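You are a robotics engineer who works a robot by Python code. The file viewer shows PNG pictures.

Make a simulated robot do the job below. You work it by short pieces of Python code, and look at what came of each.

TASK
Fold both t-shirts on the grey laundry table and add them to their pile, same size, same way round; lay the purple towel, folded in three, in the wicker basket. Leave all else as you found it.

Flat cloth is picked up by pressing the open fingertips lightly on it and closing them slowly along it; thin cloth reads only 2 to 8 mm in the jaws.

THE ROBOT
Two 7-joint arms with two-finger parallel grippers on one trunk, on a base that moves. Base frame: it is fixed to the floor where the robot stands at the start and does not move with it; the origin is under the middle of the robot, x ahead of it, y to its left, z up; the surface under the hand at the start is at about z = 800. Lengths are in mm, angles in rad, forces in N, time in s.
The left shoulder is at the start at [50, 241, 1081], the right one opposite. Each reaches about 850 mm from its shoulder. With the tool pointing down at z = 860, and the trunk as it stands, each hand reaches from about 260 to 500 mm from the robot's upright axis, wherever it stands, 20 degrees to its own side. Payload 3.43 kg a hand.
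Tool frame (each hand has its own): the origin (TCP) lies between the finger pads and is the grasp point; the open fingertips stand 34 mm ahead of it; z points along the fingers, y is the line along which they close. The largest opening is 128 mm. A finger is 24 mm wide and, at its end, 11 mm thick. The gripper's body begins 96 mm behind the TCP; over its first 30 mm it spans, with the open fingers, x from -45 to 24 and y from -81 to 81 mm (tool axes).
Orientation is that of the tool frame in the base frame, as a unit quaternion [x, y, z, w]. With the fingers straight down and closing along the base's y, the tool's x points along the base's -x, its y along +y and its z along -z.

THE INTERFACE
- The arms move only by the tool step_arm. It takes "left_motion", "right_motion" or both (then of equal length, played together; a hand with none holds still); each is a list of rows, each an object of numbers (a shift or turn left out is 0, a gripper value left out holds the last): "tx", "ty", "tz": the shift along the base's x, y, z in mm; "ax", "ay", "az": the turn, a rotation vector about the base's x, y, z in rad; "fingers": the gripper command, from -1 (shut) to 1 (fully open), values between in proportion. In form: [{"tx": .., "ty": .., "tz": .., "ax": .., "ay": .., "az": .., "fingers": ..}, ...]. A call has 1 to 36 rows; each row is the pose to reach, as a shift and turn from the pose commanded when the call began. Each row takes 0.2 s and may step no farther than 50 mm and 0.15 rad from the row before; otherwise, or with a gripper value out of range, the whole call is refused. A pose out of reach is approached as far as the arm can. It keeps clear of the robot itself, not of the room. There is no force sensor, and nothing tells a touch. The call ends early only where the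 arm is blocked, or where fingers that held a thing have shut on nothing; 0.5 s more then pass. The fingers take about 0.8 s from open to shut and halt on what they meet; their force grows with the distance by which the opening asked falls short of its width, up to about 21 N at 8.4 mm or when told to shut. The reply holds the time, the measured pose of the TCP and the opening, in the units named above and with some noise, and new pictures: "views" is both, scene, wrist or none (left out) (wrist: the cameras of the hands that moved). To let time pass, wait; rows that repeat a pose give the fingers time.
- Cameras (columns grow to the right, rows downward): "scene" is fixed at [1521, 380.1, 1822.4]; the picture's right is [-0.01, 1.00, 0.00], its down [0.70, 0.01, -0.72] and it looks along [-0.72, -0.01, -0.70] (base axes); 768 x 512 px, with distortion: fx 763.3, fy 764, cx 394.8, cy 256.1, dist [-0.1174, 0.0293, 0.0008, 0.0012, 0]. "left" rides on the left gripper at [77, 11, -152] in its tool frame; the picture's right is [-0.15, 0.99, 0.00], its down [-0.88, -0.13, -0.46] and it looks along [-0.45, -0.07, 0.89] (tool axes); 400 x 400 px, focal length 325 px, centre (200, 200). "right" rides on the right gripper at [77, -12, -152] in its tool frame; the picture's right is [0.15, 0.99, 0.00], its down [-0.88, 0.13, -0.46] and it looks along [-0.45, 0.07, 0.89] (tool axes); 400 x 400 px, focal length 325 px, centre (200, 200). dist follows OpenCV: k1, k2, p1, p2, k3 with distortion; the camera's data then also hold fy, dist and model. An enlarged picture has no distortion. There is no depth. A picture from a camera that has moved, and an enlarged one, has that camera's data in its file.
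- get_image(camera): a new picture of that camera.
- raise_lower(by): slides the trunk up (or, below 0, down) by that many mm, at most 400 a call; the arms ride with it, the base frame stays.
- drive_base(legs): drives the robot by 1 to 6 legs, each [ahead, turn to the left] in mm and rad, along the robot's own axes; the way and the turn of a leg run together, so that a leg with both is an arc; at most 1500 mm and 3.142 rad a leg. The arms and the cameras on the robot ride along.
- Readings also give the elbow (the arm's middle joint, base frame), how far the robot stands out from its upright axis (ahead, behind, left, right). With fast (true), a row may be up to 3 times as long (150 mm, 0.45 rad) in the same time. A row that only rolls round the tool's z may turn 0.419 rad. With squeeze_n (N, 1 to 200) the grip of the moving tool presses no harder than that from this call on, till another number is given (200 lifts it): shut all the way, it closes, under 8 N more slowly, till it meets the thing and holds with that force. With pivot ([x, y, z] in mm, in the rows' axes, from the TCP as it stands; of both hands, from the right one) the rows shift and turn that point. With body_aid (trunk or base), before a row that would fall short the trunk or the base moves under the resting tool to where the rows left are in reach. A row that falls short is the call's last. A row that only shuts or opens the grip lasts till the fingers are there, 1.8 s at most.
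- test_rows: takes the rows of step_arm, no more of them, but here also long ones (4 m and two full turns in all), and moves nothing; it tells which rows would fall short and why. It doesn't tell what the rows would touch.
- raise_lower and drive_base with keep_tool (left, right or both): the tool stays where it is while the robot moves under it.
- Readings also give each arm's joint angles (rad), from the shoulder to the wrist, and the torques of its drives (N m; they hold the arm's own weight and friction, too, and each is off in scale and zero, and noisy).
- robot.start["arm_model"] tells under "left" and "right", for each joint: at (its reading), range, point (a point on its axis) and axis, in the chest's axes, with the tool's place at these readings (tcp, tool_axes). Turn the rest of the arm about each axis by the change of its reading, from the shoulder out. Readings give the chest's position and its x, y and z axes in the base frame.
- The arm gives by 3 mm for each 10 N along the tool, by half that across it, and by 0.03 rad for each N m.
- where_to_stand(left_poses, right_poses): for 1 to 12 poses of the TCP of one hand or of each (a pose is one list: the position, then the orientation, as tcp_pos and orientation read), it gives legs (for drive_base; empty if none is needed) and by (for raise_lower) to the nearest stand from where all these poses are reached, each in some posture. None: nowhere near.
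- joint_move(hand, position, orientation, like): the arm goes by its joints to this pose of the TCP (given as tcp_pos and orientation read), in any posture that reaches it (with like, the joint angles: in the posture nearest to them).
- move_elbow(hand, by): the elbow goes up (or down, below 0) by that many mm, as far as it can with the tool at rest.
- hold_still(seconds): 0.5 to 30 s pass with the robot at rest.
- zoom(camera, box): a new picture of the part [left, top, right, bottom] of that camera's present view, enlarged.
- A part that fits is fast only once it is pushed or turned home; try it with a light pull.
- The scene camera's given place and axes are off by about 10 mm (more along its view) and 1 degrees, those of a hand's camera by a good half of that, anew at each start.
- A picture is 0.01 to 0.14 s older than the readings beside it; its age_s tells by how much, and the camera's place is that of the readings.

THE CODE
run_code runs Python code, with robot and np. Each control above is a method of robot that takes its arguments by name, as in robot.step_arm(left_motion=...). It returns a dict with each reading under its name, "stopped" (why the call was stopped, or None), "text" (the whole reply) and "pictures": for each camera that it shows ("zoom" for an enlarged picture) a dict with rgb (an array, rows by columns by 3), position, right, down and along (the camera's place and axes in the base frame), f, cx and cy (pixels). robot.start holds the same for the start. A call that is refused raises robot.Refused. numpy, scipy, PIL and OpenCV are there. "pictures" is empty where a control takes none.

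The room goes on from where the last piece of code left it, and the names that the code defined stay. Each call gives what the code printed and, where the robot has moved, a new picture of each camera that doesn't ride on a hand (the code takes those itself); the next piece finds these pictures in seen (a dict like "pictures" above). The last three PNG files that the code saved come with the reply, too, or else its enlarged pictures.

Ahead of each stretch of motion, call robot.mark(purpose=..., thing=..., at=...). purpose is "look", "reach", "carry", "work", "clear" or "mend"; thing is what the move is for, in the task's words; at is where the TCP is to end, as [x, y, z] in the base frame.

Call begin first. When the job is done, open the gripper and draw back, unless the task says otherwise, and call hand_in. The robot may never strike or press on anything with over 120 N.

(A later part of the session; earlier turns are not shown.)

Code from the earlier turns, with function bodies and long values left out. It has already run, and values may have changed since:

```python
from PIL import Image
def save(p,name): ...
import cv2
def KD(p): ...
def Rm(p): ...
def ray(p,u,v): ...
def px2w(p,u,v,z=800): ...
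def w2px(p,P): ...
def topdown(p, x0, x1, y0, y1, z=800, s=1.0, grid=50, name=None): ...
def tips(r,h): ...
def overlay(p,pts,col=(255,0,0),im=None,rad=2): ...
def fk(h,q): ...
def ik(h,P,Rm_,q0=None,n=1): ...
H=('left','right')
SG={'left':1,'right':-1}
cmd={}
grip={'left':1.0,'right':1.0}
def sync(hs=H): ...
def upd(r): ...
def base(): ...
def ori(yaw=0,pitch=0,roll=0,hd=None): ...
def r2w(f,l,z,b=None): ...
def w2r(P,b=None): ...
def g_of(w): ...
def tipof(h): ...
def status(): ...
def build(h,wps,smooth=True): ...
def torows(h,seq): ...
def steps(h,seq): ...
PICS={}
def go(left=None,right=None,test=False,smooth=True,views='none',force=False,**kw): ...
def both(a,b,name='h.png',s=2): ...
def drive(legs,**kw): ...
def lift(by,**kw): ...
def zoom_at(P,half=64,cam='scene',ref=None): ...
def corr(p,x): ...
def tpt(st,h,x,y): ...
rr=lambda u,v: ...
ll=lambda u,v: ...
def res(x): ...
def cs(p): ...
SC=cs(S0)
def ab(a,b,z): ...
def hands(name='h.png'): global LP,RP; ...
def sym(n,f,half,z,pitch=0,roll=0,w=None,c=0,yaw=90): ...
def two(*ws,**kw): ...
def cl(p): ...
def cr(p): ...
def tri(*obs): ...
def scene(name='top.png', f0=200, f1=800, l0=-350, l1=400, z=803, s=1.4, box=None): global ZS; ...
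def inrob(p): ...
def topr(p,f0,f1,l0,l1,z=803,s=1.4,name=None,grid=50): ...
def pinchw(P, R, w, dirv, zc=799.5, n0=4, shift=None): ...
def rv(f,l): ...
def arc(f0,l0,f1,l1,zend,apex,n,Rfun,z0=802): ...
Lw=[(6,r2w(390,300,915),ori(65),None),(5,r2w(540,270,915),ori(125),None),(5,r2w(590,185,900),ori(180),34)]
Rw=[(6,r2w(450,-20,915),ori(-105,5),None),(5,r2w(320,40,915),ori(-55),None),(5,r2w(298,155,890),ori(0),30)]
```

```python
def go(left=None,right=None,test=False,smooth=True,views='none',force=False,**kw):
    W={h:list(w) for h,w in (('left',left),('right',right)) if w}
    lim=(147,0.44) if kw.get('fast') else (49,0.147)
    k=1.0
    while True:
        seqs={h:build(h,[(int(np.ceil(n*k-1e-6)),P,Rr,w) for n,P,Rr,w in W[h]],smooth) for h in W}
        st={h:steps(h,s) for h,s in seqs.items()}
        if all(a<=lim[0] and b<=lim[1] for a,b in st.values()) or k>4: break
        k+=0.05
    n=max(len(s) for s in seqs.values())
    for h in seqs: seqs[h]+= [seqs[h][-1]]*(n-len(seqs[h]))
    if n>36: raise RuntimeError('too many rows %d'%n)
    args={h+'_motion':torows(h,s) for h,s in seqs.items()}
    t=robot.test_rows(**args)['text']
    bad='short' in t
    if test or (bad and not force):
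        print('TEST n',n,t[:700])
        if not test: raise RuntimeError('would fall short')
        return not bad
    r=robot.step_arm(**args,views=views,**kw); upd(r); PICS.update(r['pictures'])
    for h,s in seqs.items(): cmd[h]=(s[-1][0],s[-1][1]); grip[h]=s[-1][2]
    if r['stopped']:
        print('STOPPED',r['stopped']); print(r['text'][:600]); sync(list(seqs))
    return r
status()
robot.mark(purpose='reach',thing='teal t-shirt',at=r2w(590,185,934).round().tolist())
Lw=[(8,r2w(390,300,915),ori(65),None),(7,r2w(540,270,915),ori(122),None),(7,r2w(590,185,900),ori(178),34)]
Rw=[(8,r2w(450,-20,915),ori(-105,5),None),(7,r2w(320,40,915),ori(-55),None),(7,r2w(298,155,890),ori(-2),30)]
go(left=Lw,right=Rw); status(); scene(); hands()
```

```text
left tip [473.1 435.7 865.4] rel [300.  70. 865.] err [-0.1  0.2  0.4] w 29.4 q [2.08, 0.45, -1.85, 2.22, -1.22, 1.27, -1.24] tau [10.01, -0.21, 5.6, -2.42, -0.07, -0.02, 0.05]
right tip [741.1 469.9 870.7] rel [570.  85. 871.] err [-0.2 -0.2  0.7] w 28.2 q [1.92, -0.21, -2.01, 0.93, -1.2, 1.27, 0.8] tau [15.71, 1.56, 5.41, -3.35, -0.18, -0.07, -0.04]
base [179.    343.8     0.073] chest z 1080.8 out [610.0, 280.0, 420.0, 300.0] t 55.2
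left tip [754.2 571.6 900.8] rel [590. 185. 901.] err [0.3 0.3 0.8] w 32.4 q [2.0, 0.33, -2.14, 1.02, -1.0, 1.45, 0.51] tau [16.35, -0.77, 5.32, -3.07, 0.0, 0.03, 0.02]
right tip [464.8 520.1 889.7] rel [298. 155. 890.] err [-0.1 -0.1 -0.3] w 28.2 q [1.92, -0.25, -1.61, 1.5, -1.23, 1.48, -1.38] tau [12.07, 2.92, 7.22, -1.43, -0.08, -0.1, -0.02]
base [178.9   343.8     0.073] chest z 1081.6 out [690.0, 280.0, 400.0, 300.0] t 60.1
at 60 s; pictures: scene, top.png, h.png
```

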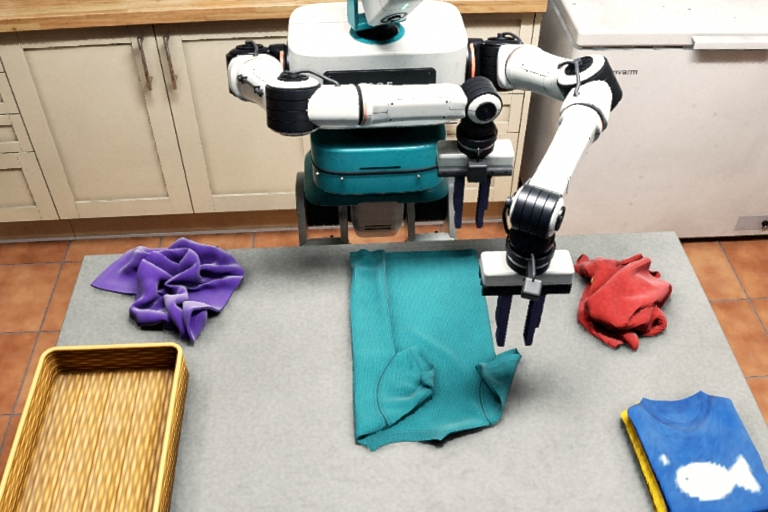

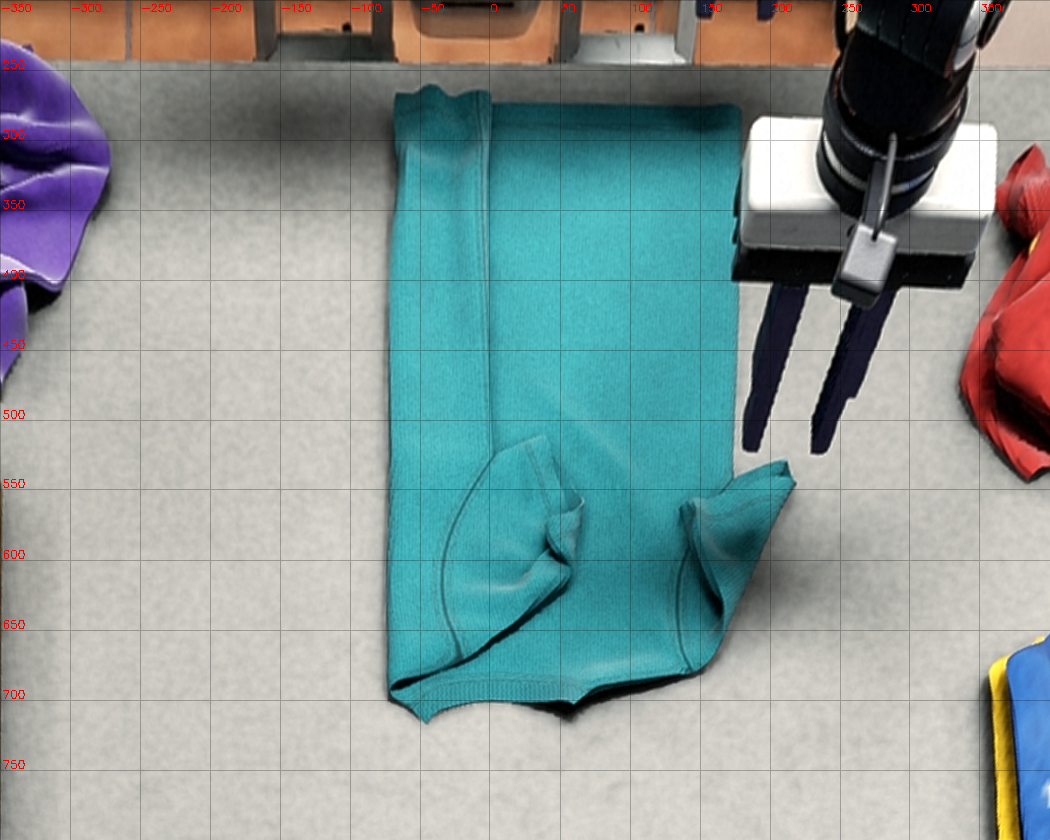

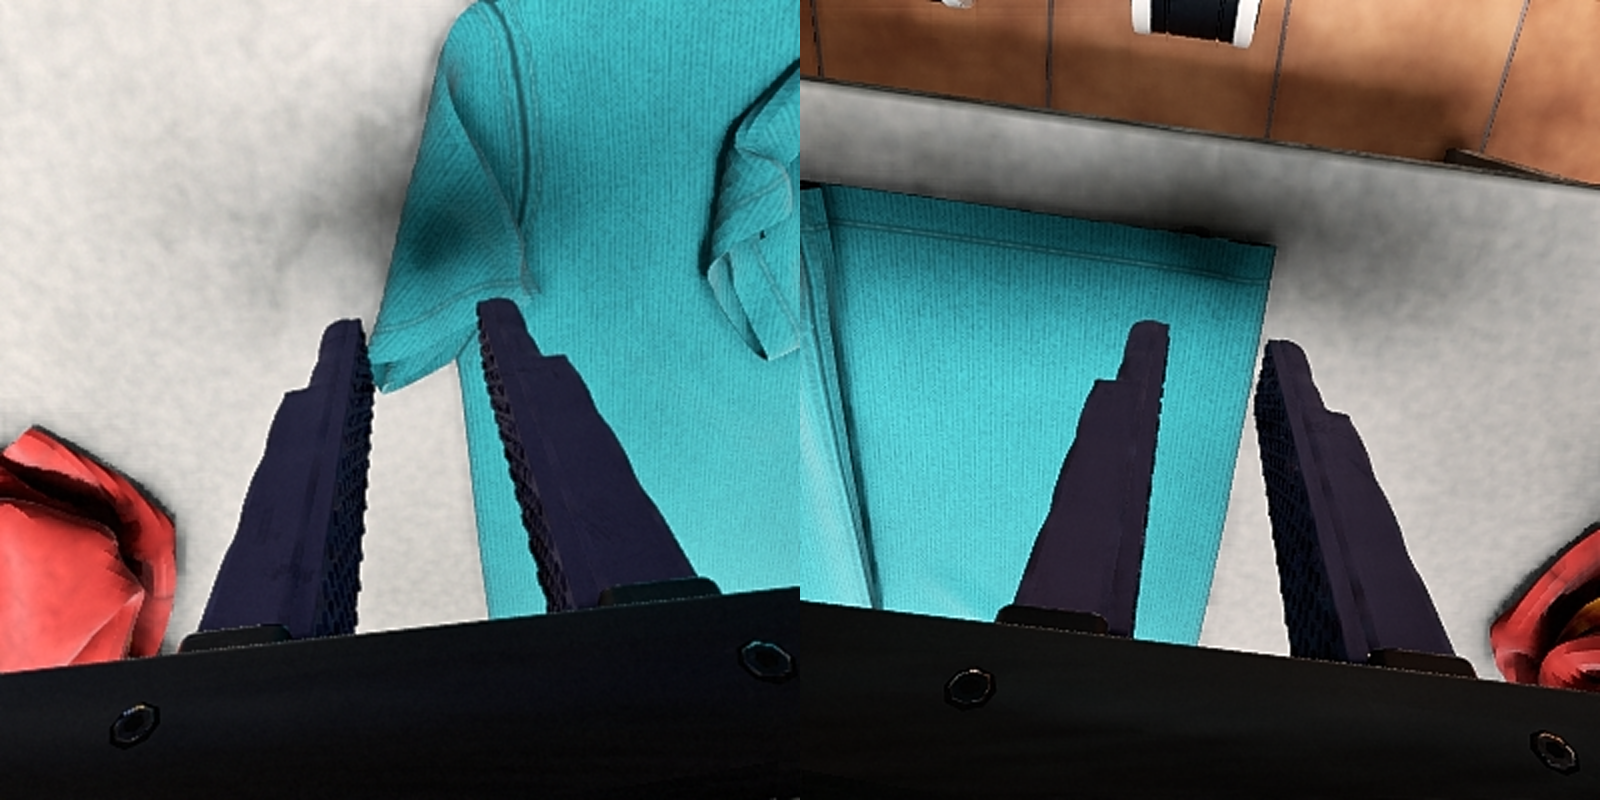

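```python
za_=zoom_at(r2w(590,170,810),48,ref=SC); zb_=robot.zoom(camera='left',box=[160,0,360,200])['pictures']['zoom']
def side(a,b,name='z1.png',hh=700):
    ims=[cv2.resize(np.asarray(p['rgb']),(int(p['rgb'].shape[1]*hh/p['rgb'].shape[0]),hh),interpolation=cv2.INTER_CUBIC) for p in (a,b)]
    Image.fromarray(np.hstack(ims)).save(name)
save(za_,'z1.png'); Image.fromarray(cv2.resize(zb_['rgb'],None,fx=2,fy=2,interpolation=cv2.INTER_CUBIC)).save('z2.png')
topr(cl(LP),500,720,80,260,s=3,name='top.png',grid=20);
```

```text
at 60 s; pictures: z1.png, z2.png, top.png
```

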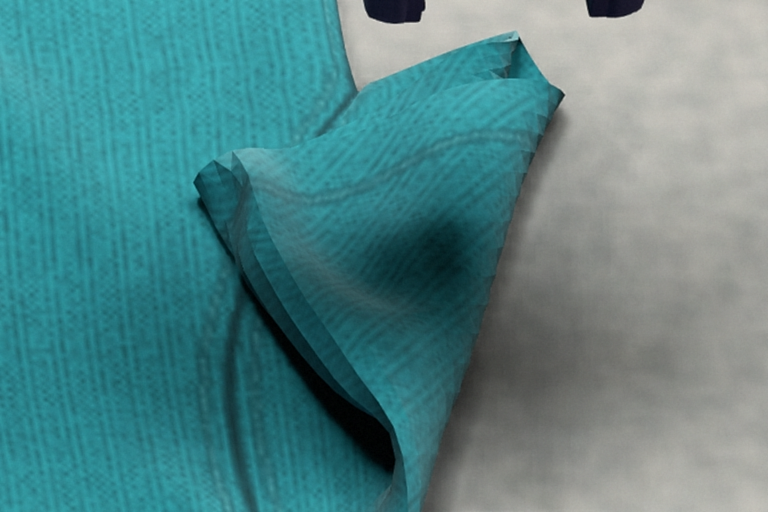

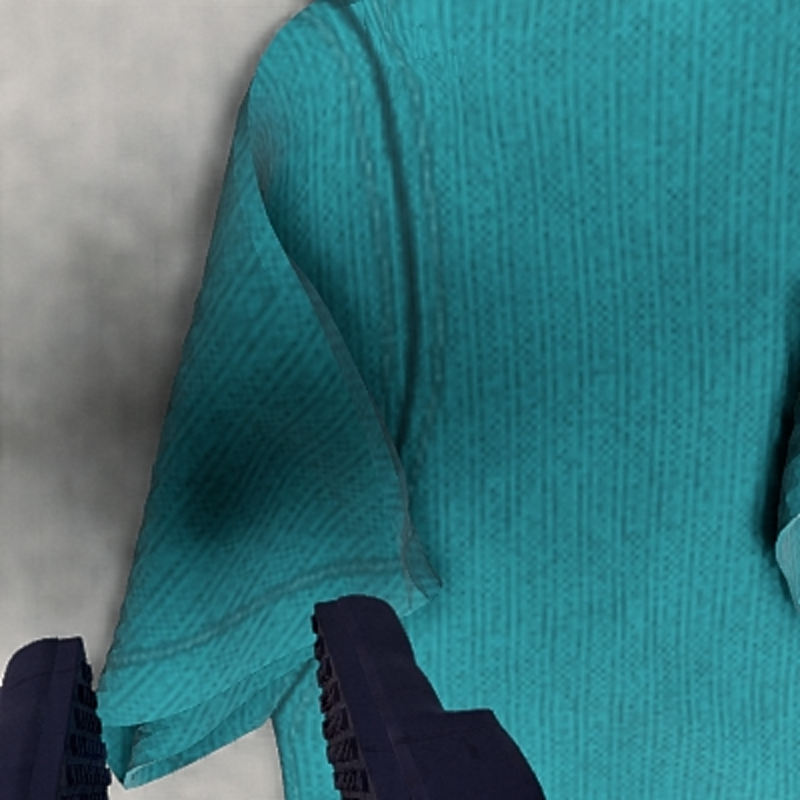

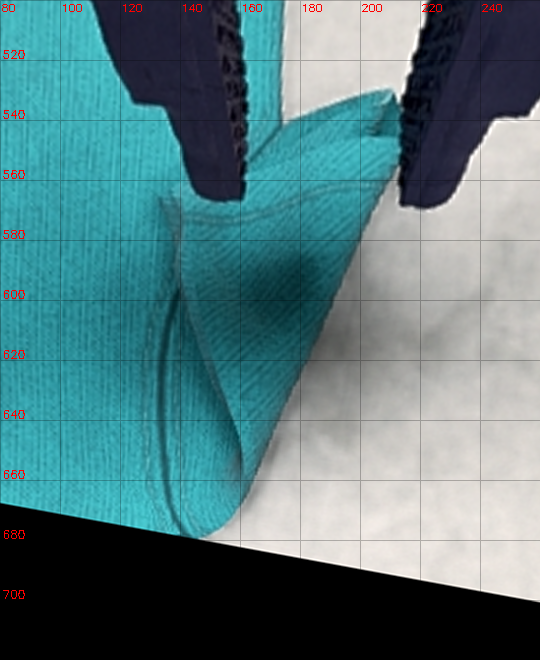

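```python
robot.mark(purpose='reach',thing='teal t-shirt',at=r2w(582,146,840).round().tolist())
go(left=pinchw(r2w(582,146,0),ori(178),34,rv(0,-1),zc=806,shift=0),right=pinchw(r2w(297,158,0),ori(-2),32,rv(0,-1),shift=15),smooth=False); status(); hands()
```

```text
left tip [748.8 532.1 806.7] rel [582. 146. 807.] err [0.1 0.1 0.7] w 4.2 q [1.87, 0.26, -2.19, 1.09, -1.04, 1.26, 0.61] tau [16.98, -0.33, 5.12, -2.71, -0.11, -0.13, 0.1]
right tip [464.6 509.6 802.3] rel [297. 145. 802.] err [0.  1.3 2.8] w 4.7 q [1.78, -0.24, -1.76, 1.58, -1.36, 1.32, -1.33] tau [10.27, 0.95, 4.5, -0.28, 0.03, 0.45, -0.06]
base [179.    343.8     0.073] chest z 1081.4 out [680.0, 280.0, 380.0, 300.0] t 63.3
at 63 s; pictures: scene, h.png
```

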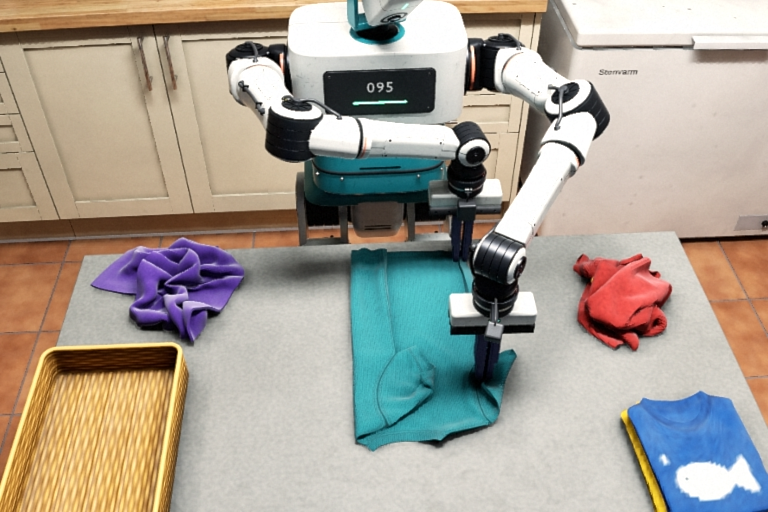

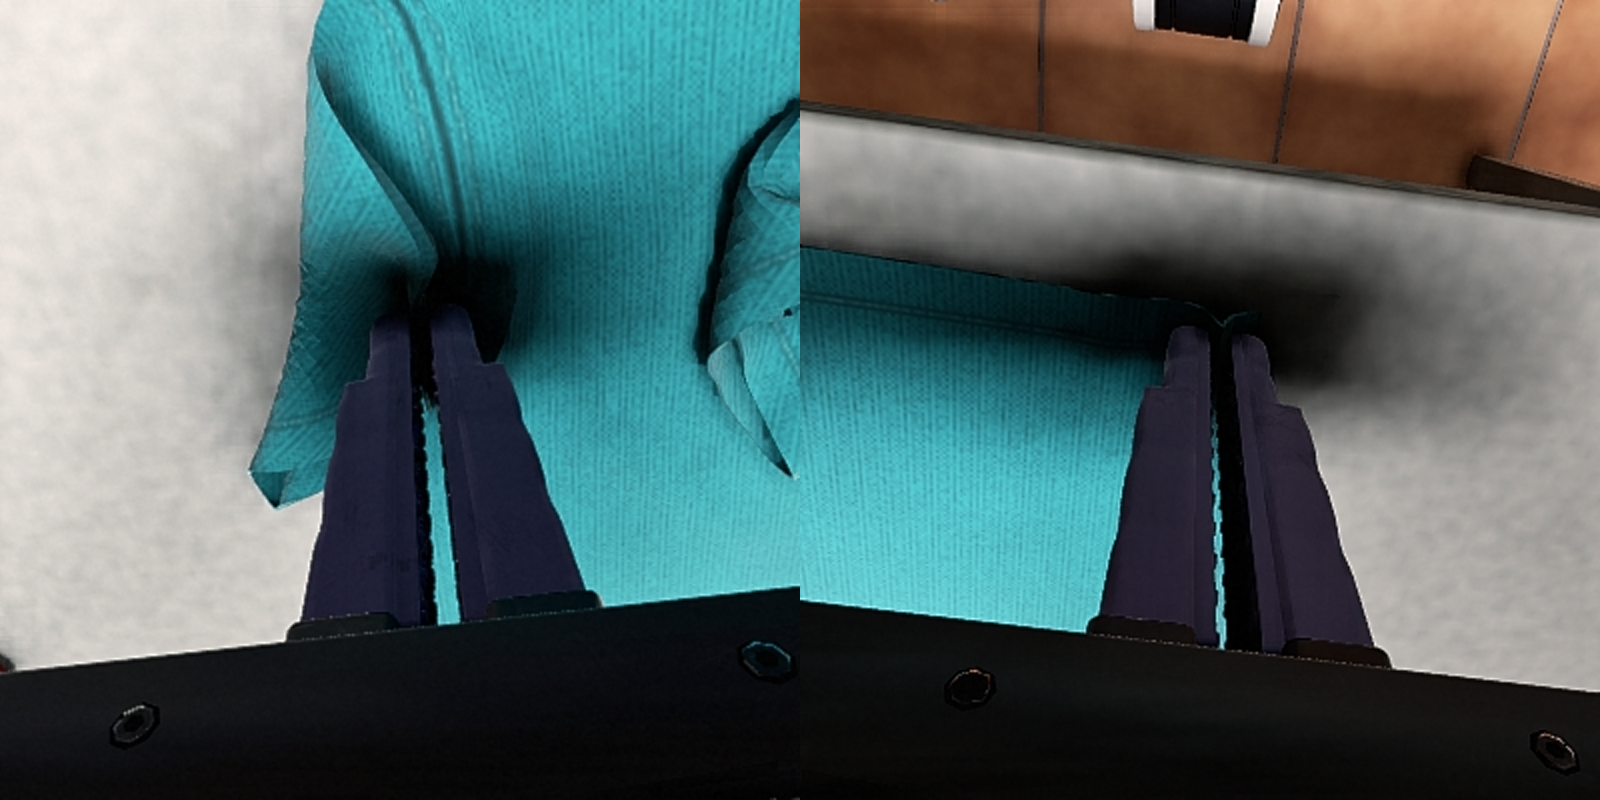

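```python
robot.mark(purpose='work',thing='teal t-shirt',at=r2w(592,-10,864).round().tolist())
go(left=[(3,r2w(590,150,890),ori(178,2),None),(3,r2w(595,105,922),ori(178,4),None),(3,r2w(596,35,895),ori(178,7),None),(3,r2w(596,-8,832),ori(178,10),None)],
   right=arc(297,145,295,83,822,24,12,lambda t:ori(-2,0,30*t))); status(); scene(); hands()
```

```text
left tip [773.4 379.3 831.9] rel [595.  -8. 832.] err [-0.5  0.  -0.1] w 4.0 q [1.89, -0.08, -2.16, 0.95, -1.07, 1.19, 0.86] tau [17.45, 1.87, 4.72, -3.3, -0.29, -0.28, 0.1]
right tip [467.4 448.2 821.8] rel [295.  83. 822.] err [ 0.2  0.2 -0.1] w 4.5 q [1.69, 0.4, -1.77, 2.2, -1.71, 0.88, -1.26] tau [12.21, -1.17, 7.17, 0.2, -0.05, -0.47, 0.01]
base [179.    343.8     0.073] chest z 1080.8 out [660.0, 280.0, 300.0, 400.0] t 66.2
at 66 s; pictures: scene, top.png, h.png
```

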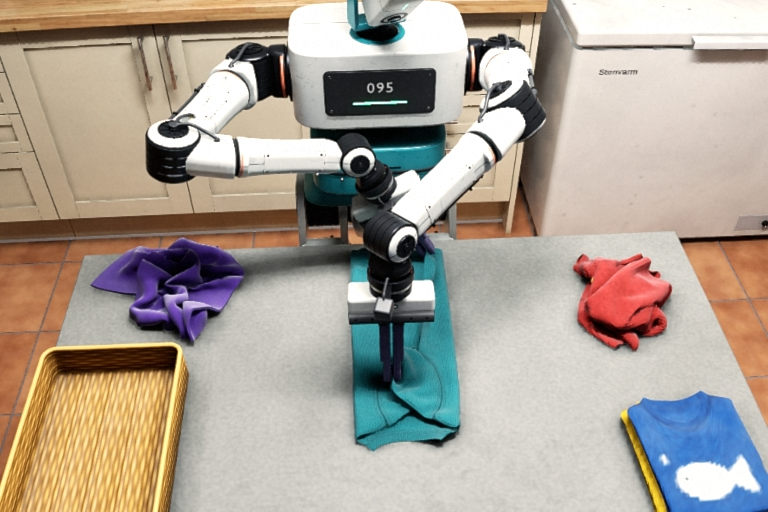

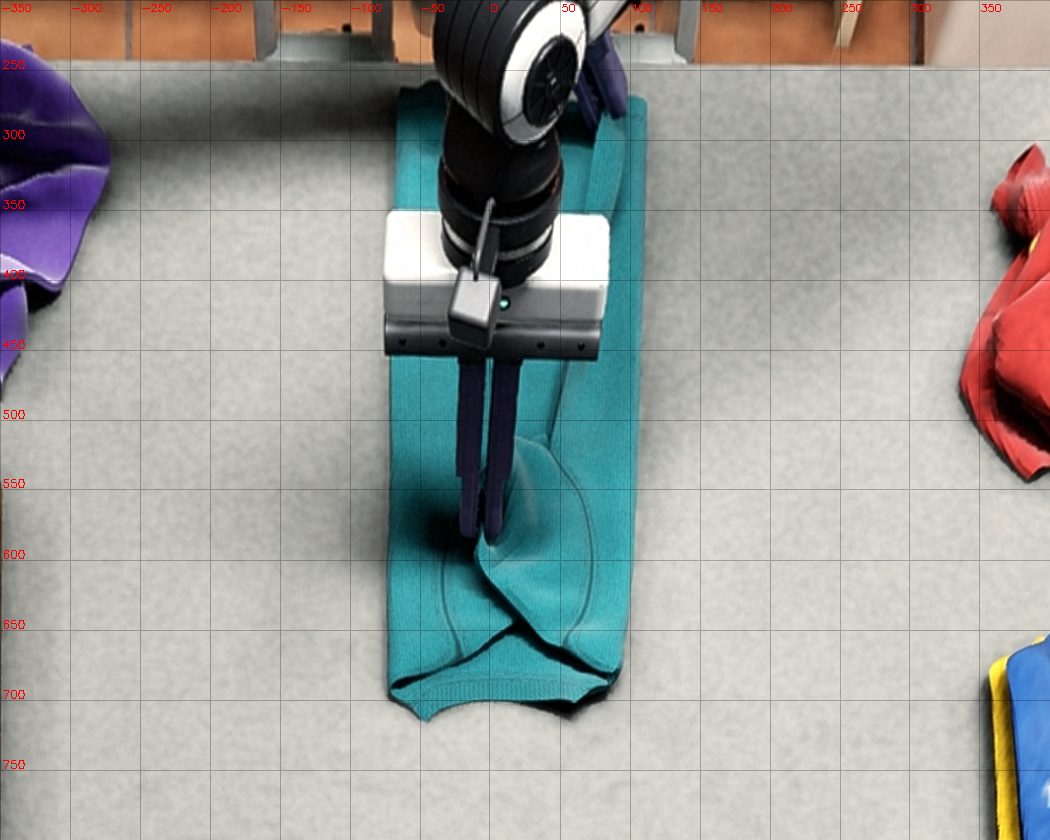

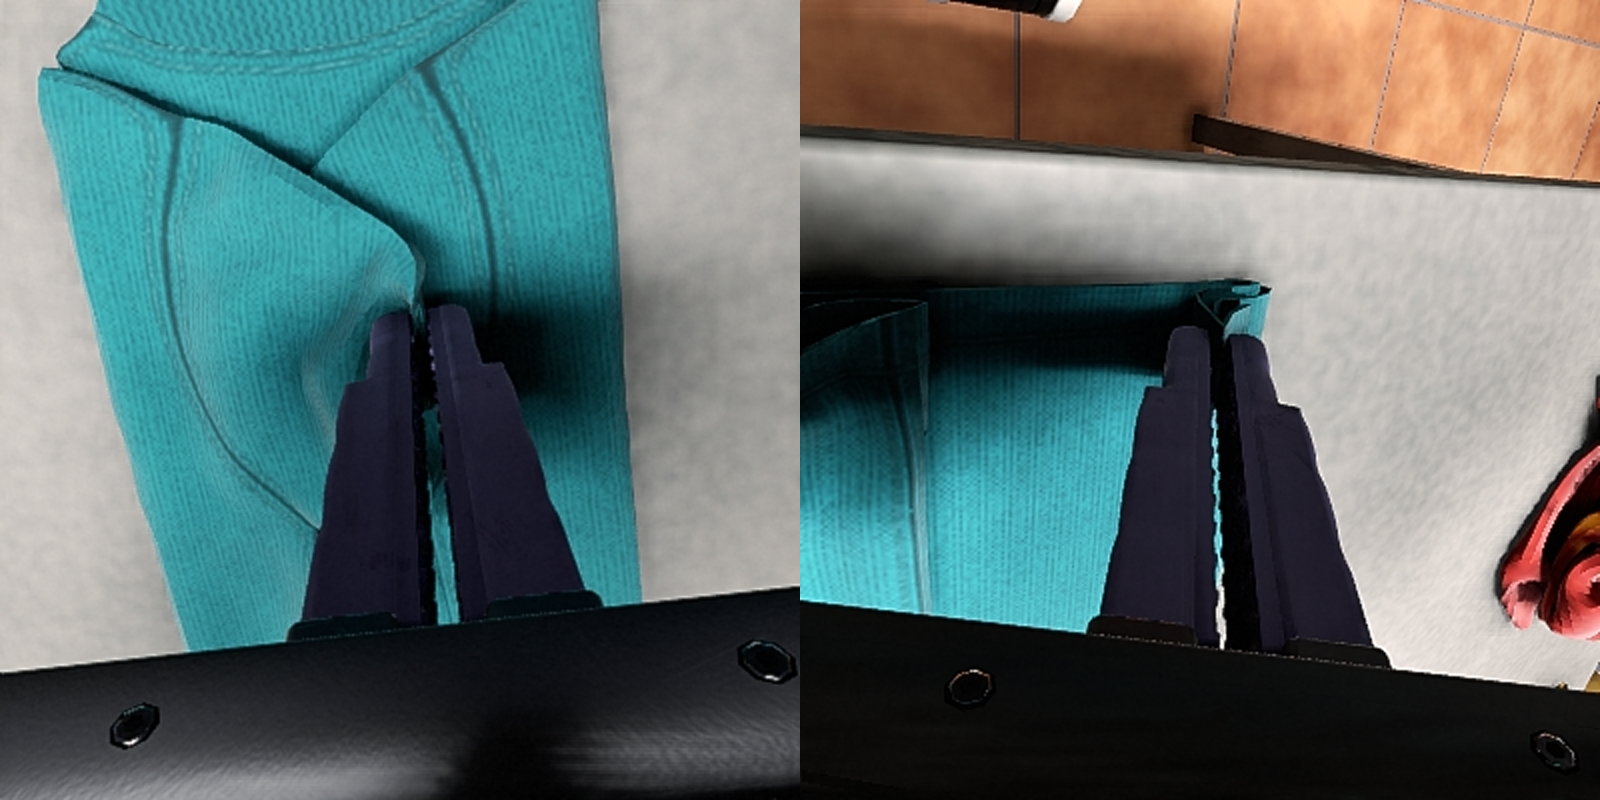

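```python
robot.mark(purpose='clear',thing='teal t-shirt',at=r2w(590,-30,910).round().tolist())
go(right=[(3,r2w(295,75,818),ori(-2,0,18),26),(4,r2w(294,25,814),ori(-2,0,3),None),(3,r2w(292,-20,865),ori(-15,0,0),32)],
   left=[(3,r2w(596,-3,824),ori(178,10),26),(3,r2w(596,-32,826),ori(178,12),None),(4,r2w(575,-10,885),ori(160,10),32)])
robot.mark(purpose='reach',thing='teal t-shirt',at=r2w(290,88,900).round().tolist())
Lw=[(6,r2w(470,130,900),ori(122,5,-8),None),(6,r2w(290,92,865),ori(88,5,-13),38)]
Rw=[(6,r2w(290,-75,880),ori(-55,3,7),None),(6,r2w(286,-48,865),ori(-92,5,13),38)]
go(left=Lw,right=Rw); status(); scene(); hands()
```

```text
left tip [460.7 456.5 865.2] rel [289.  92. 865.] err [-1.  -0.3  0.2] w 38.0 q [2.23, 0.74, -2.02, 2.47, -1.35, 1.0, 0.0] tau [8.08, -1.14, 5.13, -2.12, -0.13, -0.21, 0.04]
right tip [467.6 316.6 865.5] rel [286. -48. 865.] err [-0.1 -0.   0.5] w 36.9 q [2.07, 0.59, -1.84, 2.41, -1.4, 1.08, 0.22] tau [10.19, -0.6, 6.01, -1.32, -0.14, -0.27, -0.08]
base [179.    343.8     0.073] chest z 1081.6 out [360.0, 280.0, 500.0, 460.0] t 72.0
at 72 s; pictures: scene, top.png, h.png
```

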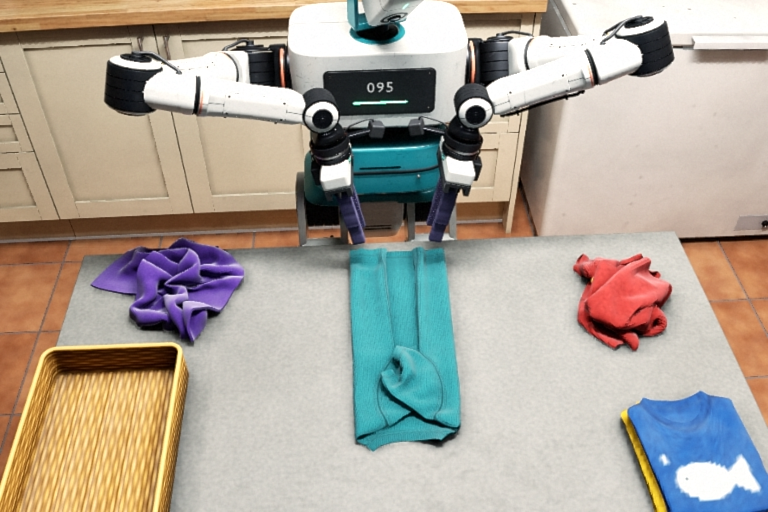

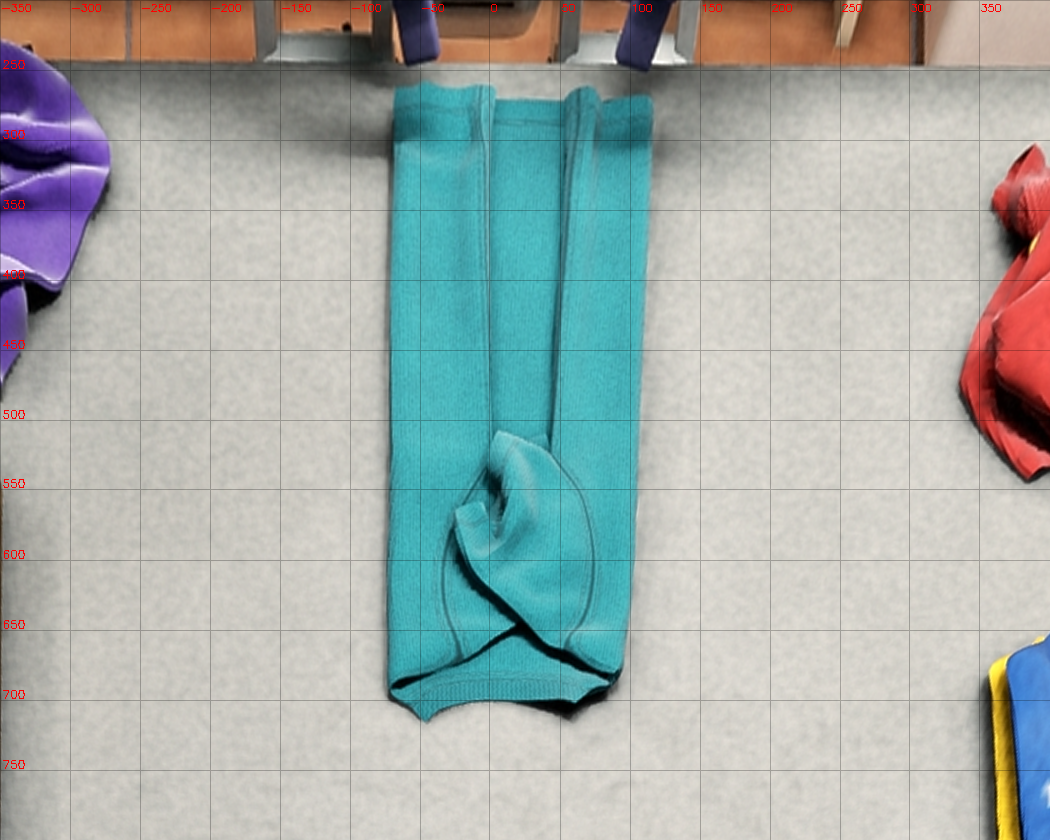

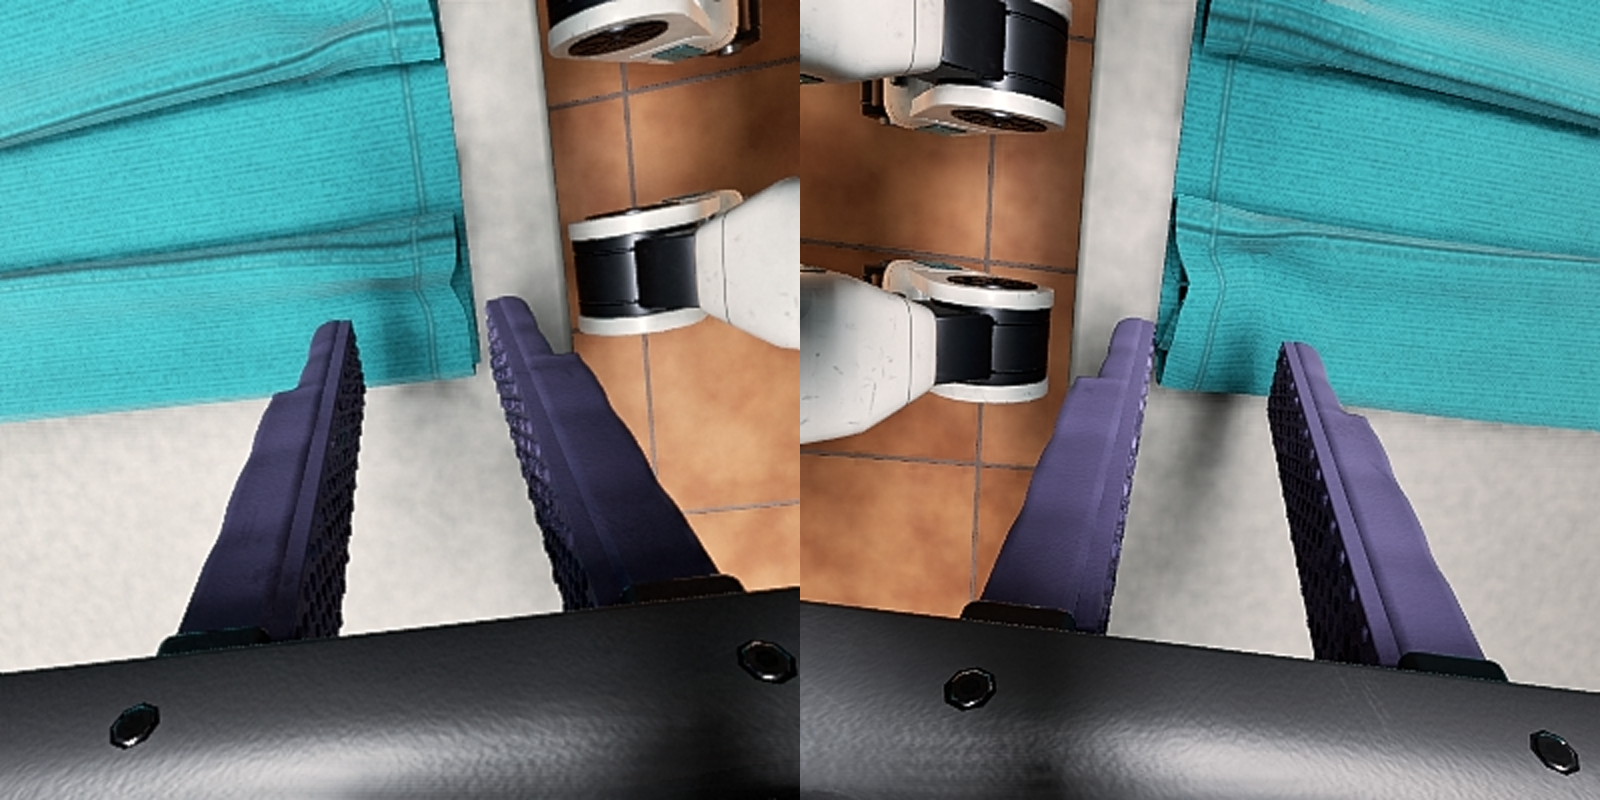

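```python
print(w2r(px2w(cl(LP),*ll(476,372),803)),w2r(px2w(cl(LP),*ll(462,200),803)),w2r(px2w(cr(RP),*rr(1157,385),803)),w2r(px2w(cr(RP),*rr(1180,150),803)))
robot.mark(purpose='reach',thing='teal t-shirt',at=r2w(300,100,836).round().tolist())
go(left=pinchw(r2w(291,93,0),ori(88,5,-13),38,rv(1,0),zc=802.5,n0=3,shift=14),right=pinchw(r2w(286,-47,0),ori(-92,5,13),38,rv(1,0),zc=802.5,n0=3,shift=14),smooth=False); status(); hands()
```

```text
[277.51454383 114.7004027  803.        ] [273.23458245  50.01056157 803.        ] [273.40024914 -68.79901839 803.        ] [273.0106497   20.14311911 803.        ]
left tip [475.5 458.  805.4] rel [304.  92. 805.] err [-1.1 -0.7  2.9] w 7.5 q [2.07, 0.7, -2.14, 2.44, -1.61, 0.92, 0.06] tau [7.53, -1.41, 3.09, -1.33, -0.39, 0.27, 0.1]
right tip [480.6 319.  805.2] rel [299. -47. 805.] err [-1.2  0.1  2.7] w 6.5 q [1.95, 0.55, -1.98, 2.38, -1.64, 0.99, 0.27] tau [9.68, -0.62, 4.45, -0.55, -0.21, 0.23, -0.04]
base [178.9   343.8     0.073] chest z 1080.5 out [370.0, 280.0, 500.0, 460.0] t 75.1
at 75 s; pictures: scene, h.png
```

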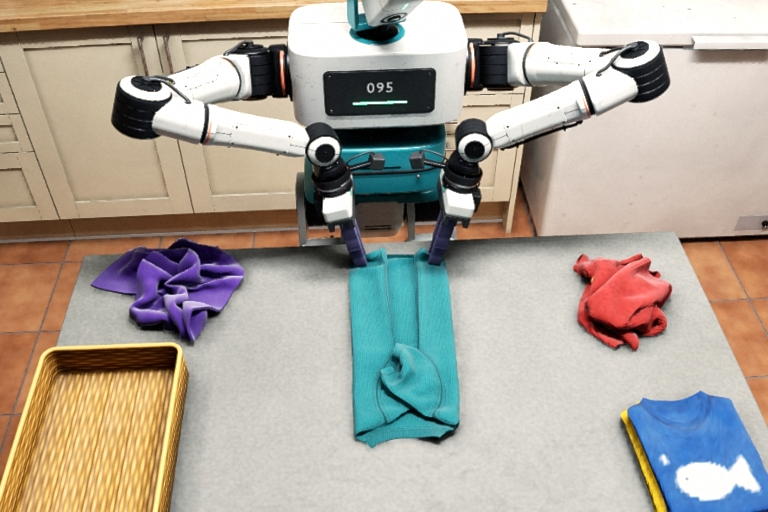

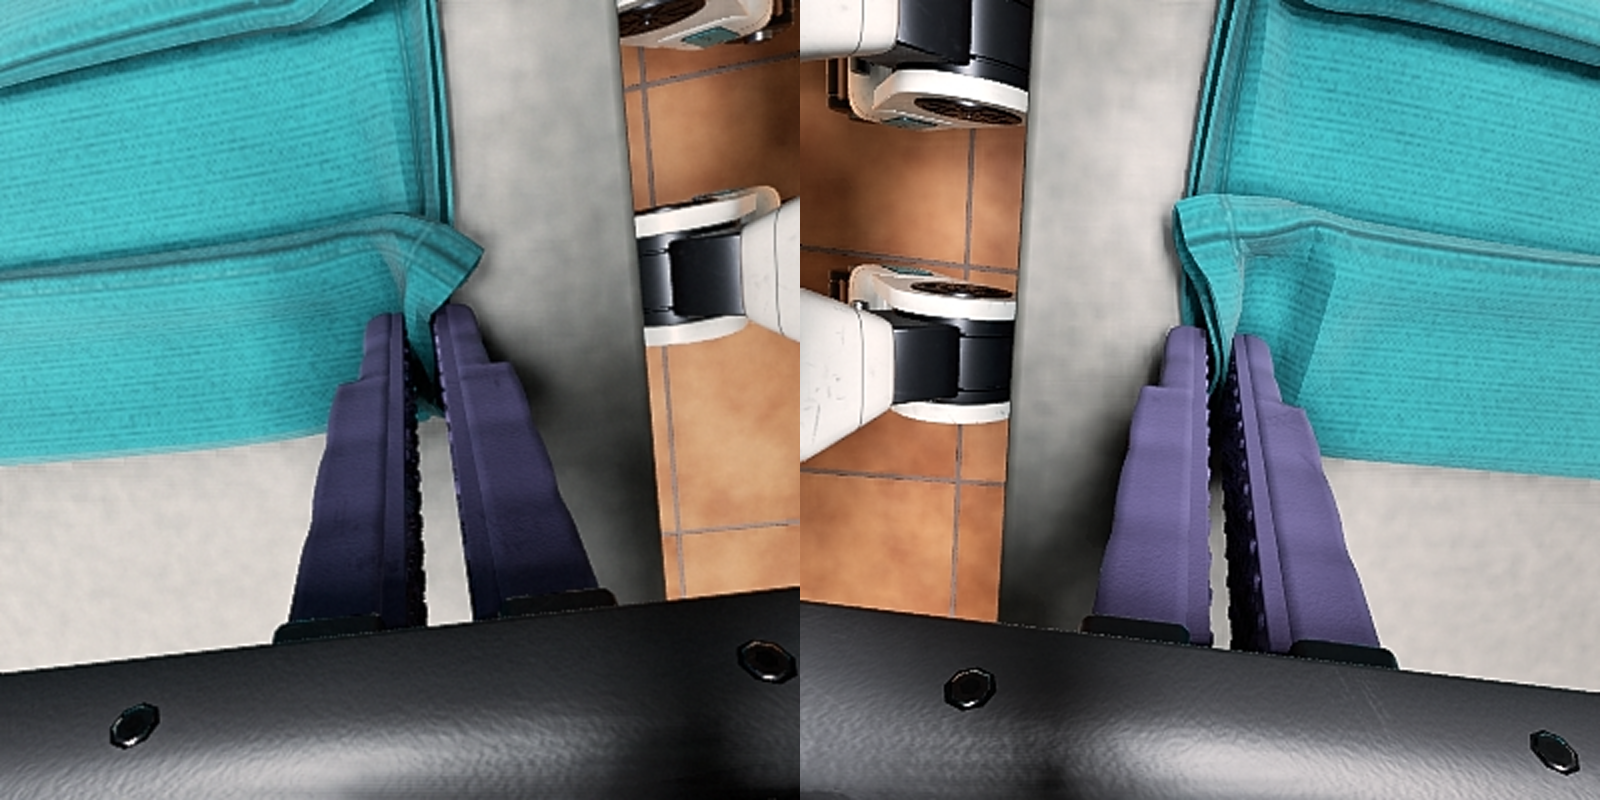

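```python
robot.mark(purpose='work',thing='teal t-shirt',at=r2w(660,82,860).round().tolist())
pf=lambda t:5+max(0,t-0.55)/0.45*13
go(left=arc(305,93,672,82,828,160,16,lambda t:ori(88,pf(t),-13),z0=805),right=arc(300,-47,672,-58,828,160,16,lambda t:ori(-92,pf(t),13),z0=805)); status(); scene(); hands()
```

```text
left tip [842.8 474.6 827.8] rel [672.  82. 828.] err [-0.3  0.  -0.2] w 4.2 q [1.76, 0.29, -1.97, 1.02, -1.24, 0.99, -0.97] tau [18.04, 0.52, 5.77, -1.94, -0.23, -0.52, 0.14]
right tip [853.3 334.7 828.4] rel [672. -58. 828.] err [-0.1 -0.2  0.4] w 5.3 q [1.7, 0.24, -1.86, 0.98, -1.35, 1.05, -0.86] tau [17.74, 0.0, 6.2, -1.08, -0.15, -0.48, 0.01]
base [179.    343.8     0.073] chest z 1080.7 out [700.0, 280.0, 380.0, 370.0] t 78.8
at 80 s; pictures: scene, top.png, h.png
```

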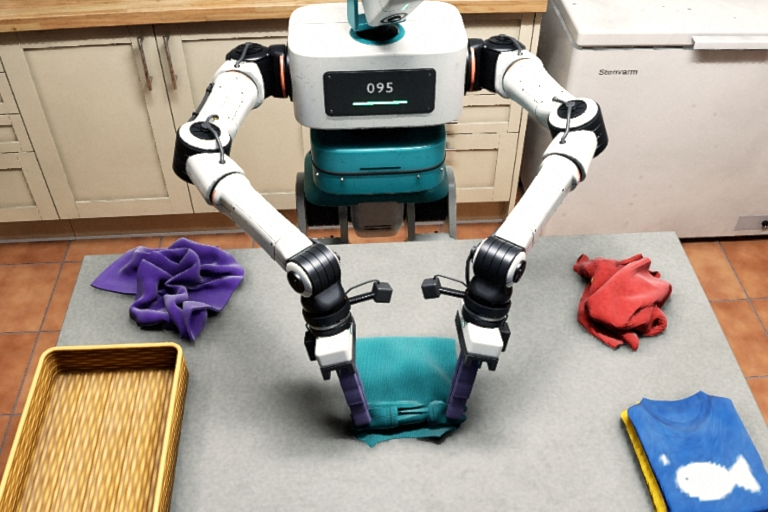

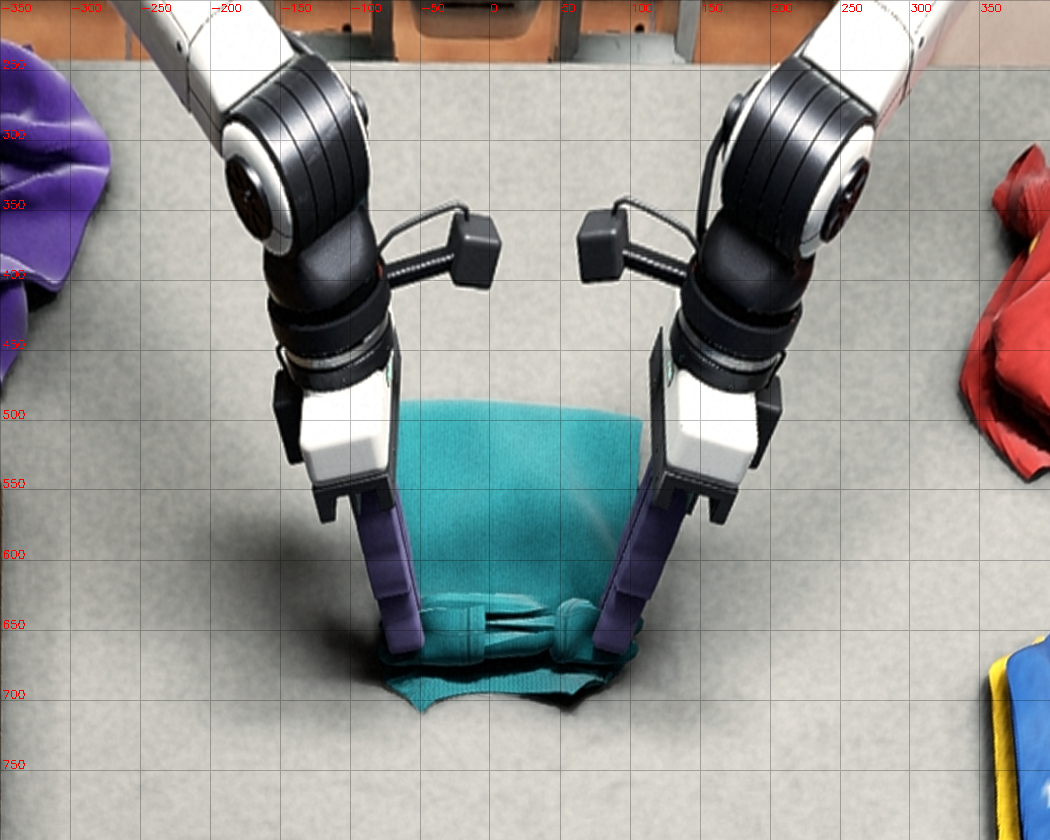

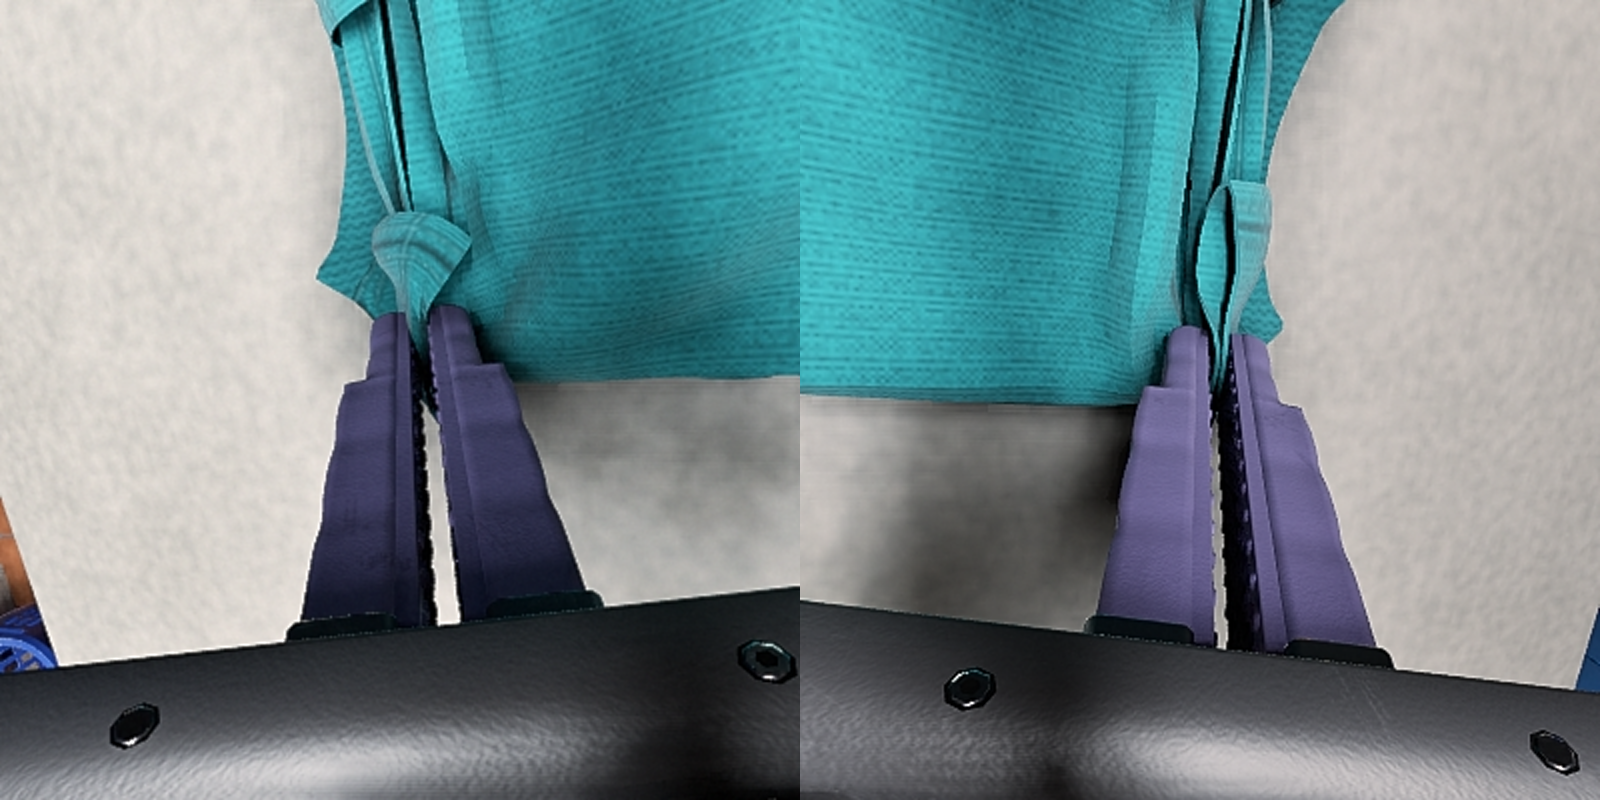

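```python
robot.mark(purpose='clear',thing='teal t-shirt',at=r2w(690,85,900).round().tolist())
def pr(n,f,z,pitch,w=None,c=12,half=70,roll=13,yaw=-2):
    return {h:(n,r2w(f,c+SG[h]*half,z),ori(SG[h]*90+yaw,pitch,-SG[h]*roll),w) for h in H}
two(pr(3,672,829,19,26),pr(3,716,827,27),pr(2,722,870,27,44))
robot.mark(purpose='reach',thing='teal t-shirt',at=r2w(510,85,900).round().tolist())
two(pr(3,640,895,20),pr(4,515,868,12,48,c=15)); status(); scene(f0=400,f1=780,l0=-200,l1=230,s=2.2); hands()
```

```text
left tip [686.9 466.2 868.5] rel [515.  85. 869.] err [0.3 0.  0.5] w 48.2 q [2.05, 0.55, -2.06, 1.74, -1.28, 1.0, -0.55] tau [13.63, -1.2, 7.28, -2.22, -0.06, -0.3, 0.05]
right tip [697.2 325.8 868.7] rel [516. -56. 869.] err [ 0.3 -0.8  0.6] w 47.3 q [1.92, 0.51, -1.89, 1.7, -1.39, 1.1, -0.4] tau [14.21, -1.42, 7.79, -1.46, -0.02, -0.29, -0.07]
base [179.    343.8     0.073] chest z 1080.5 out [560.0, 280.0, 460.0, 440.0] t 83.8
at 84 s; pictures: scene, top.png, h.png
```

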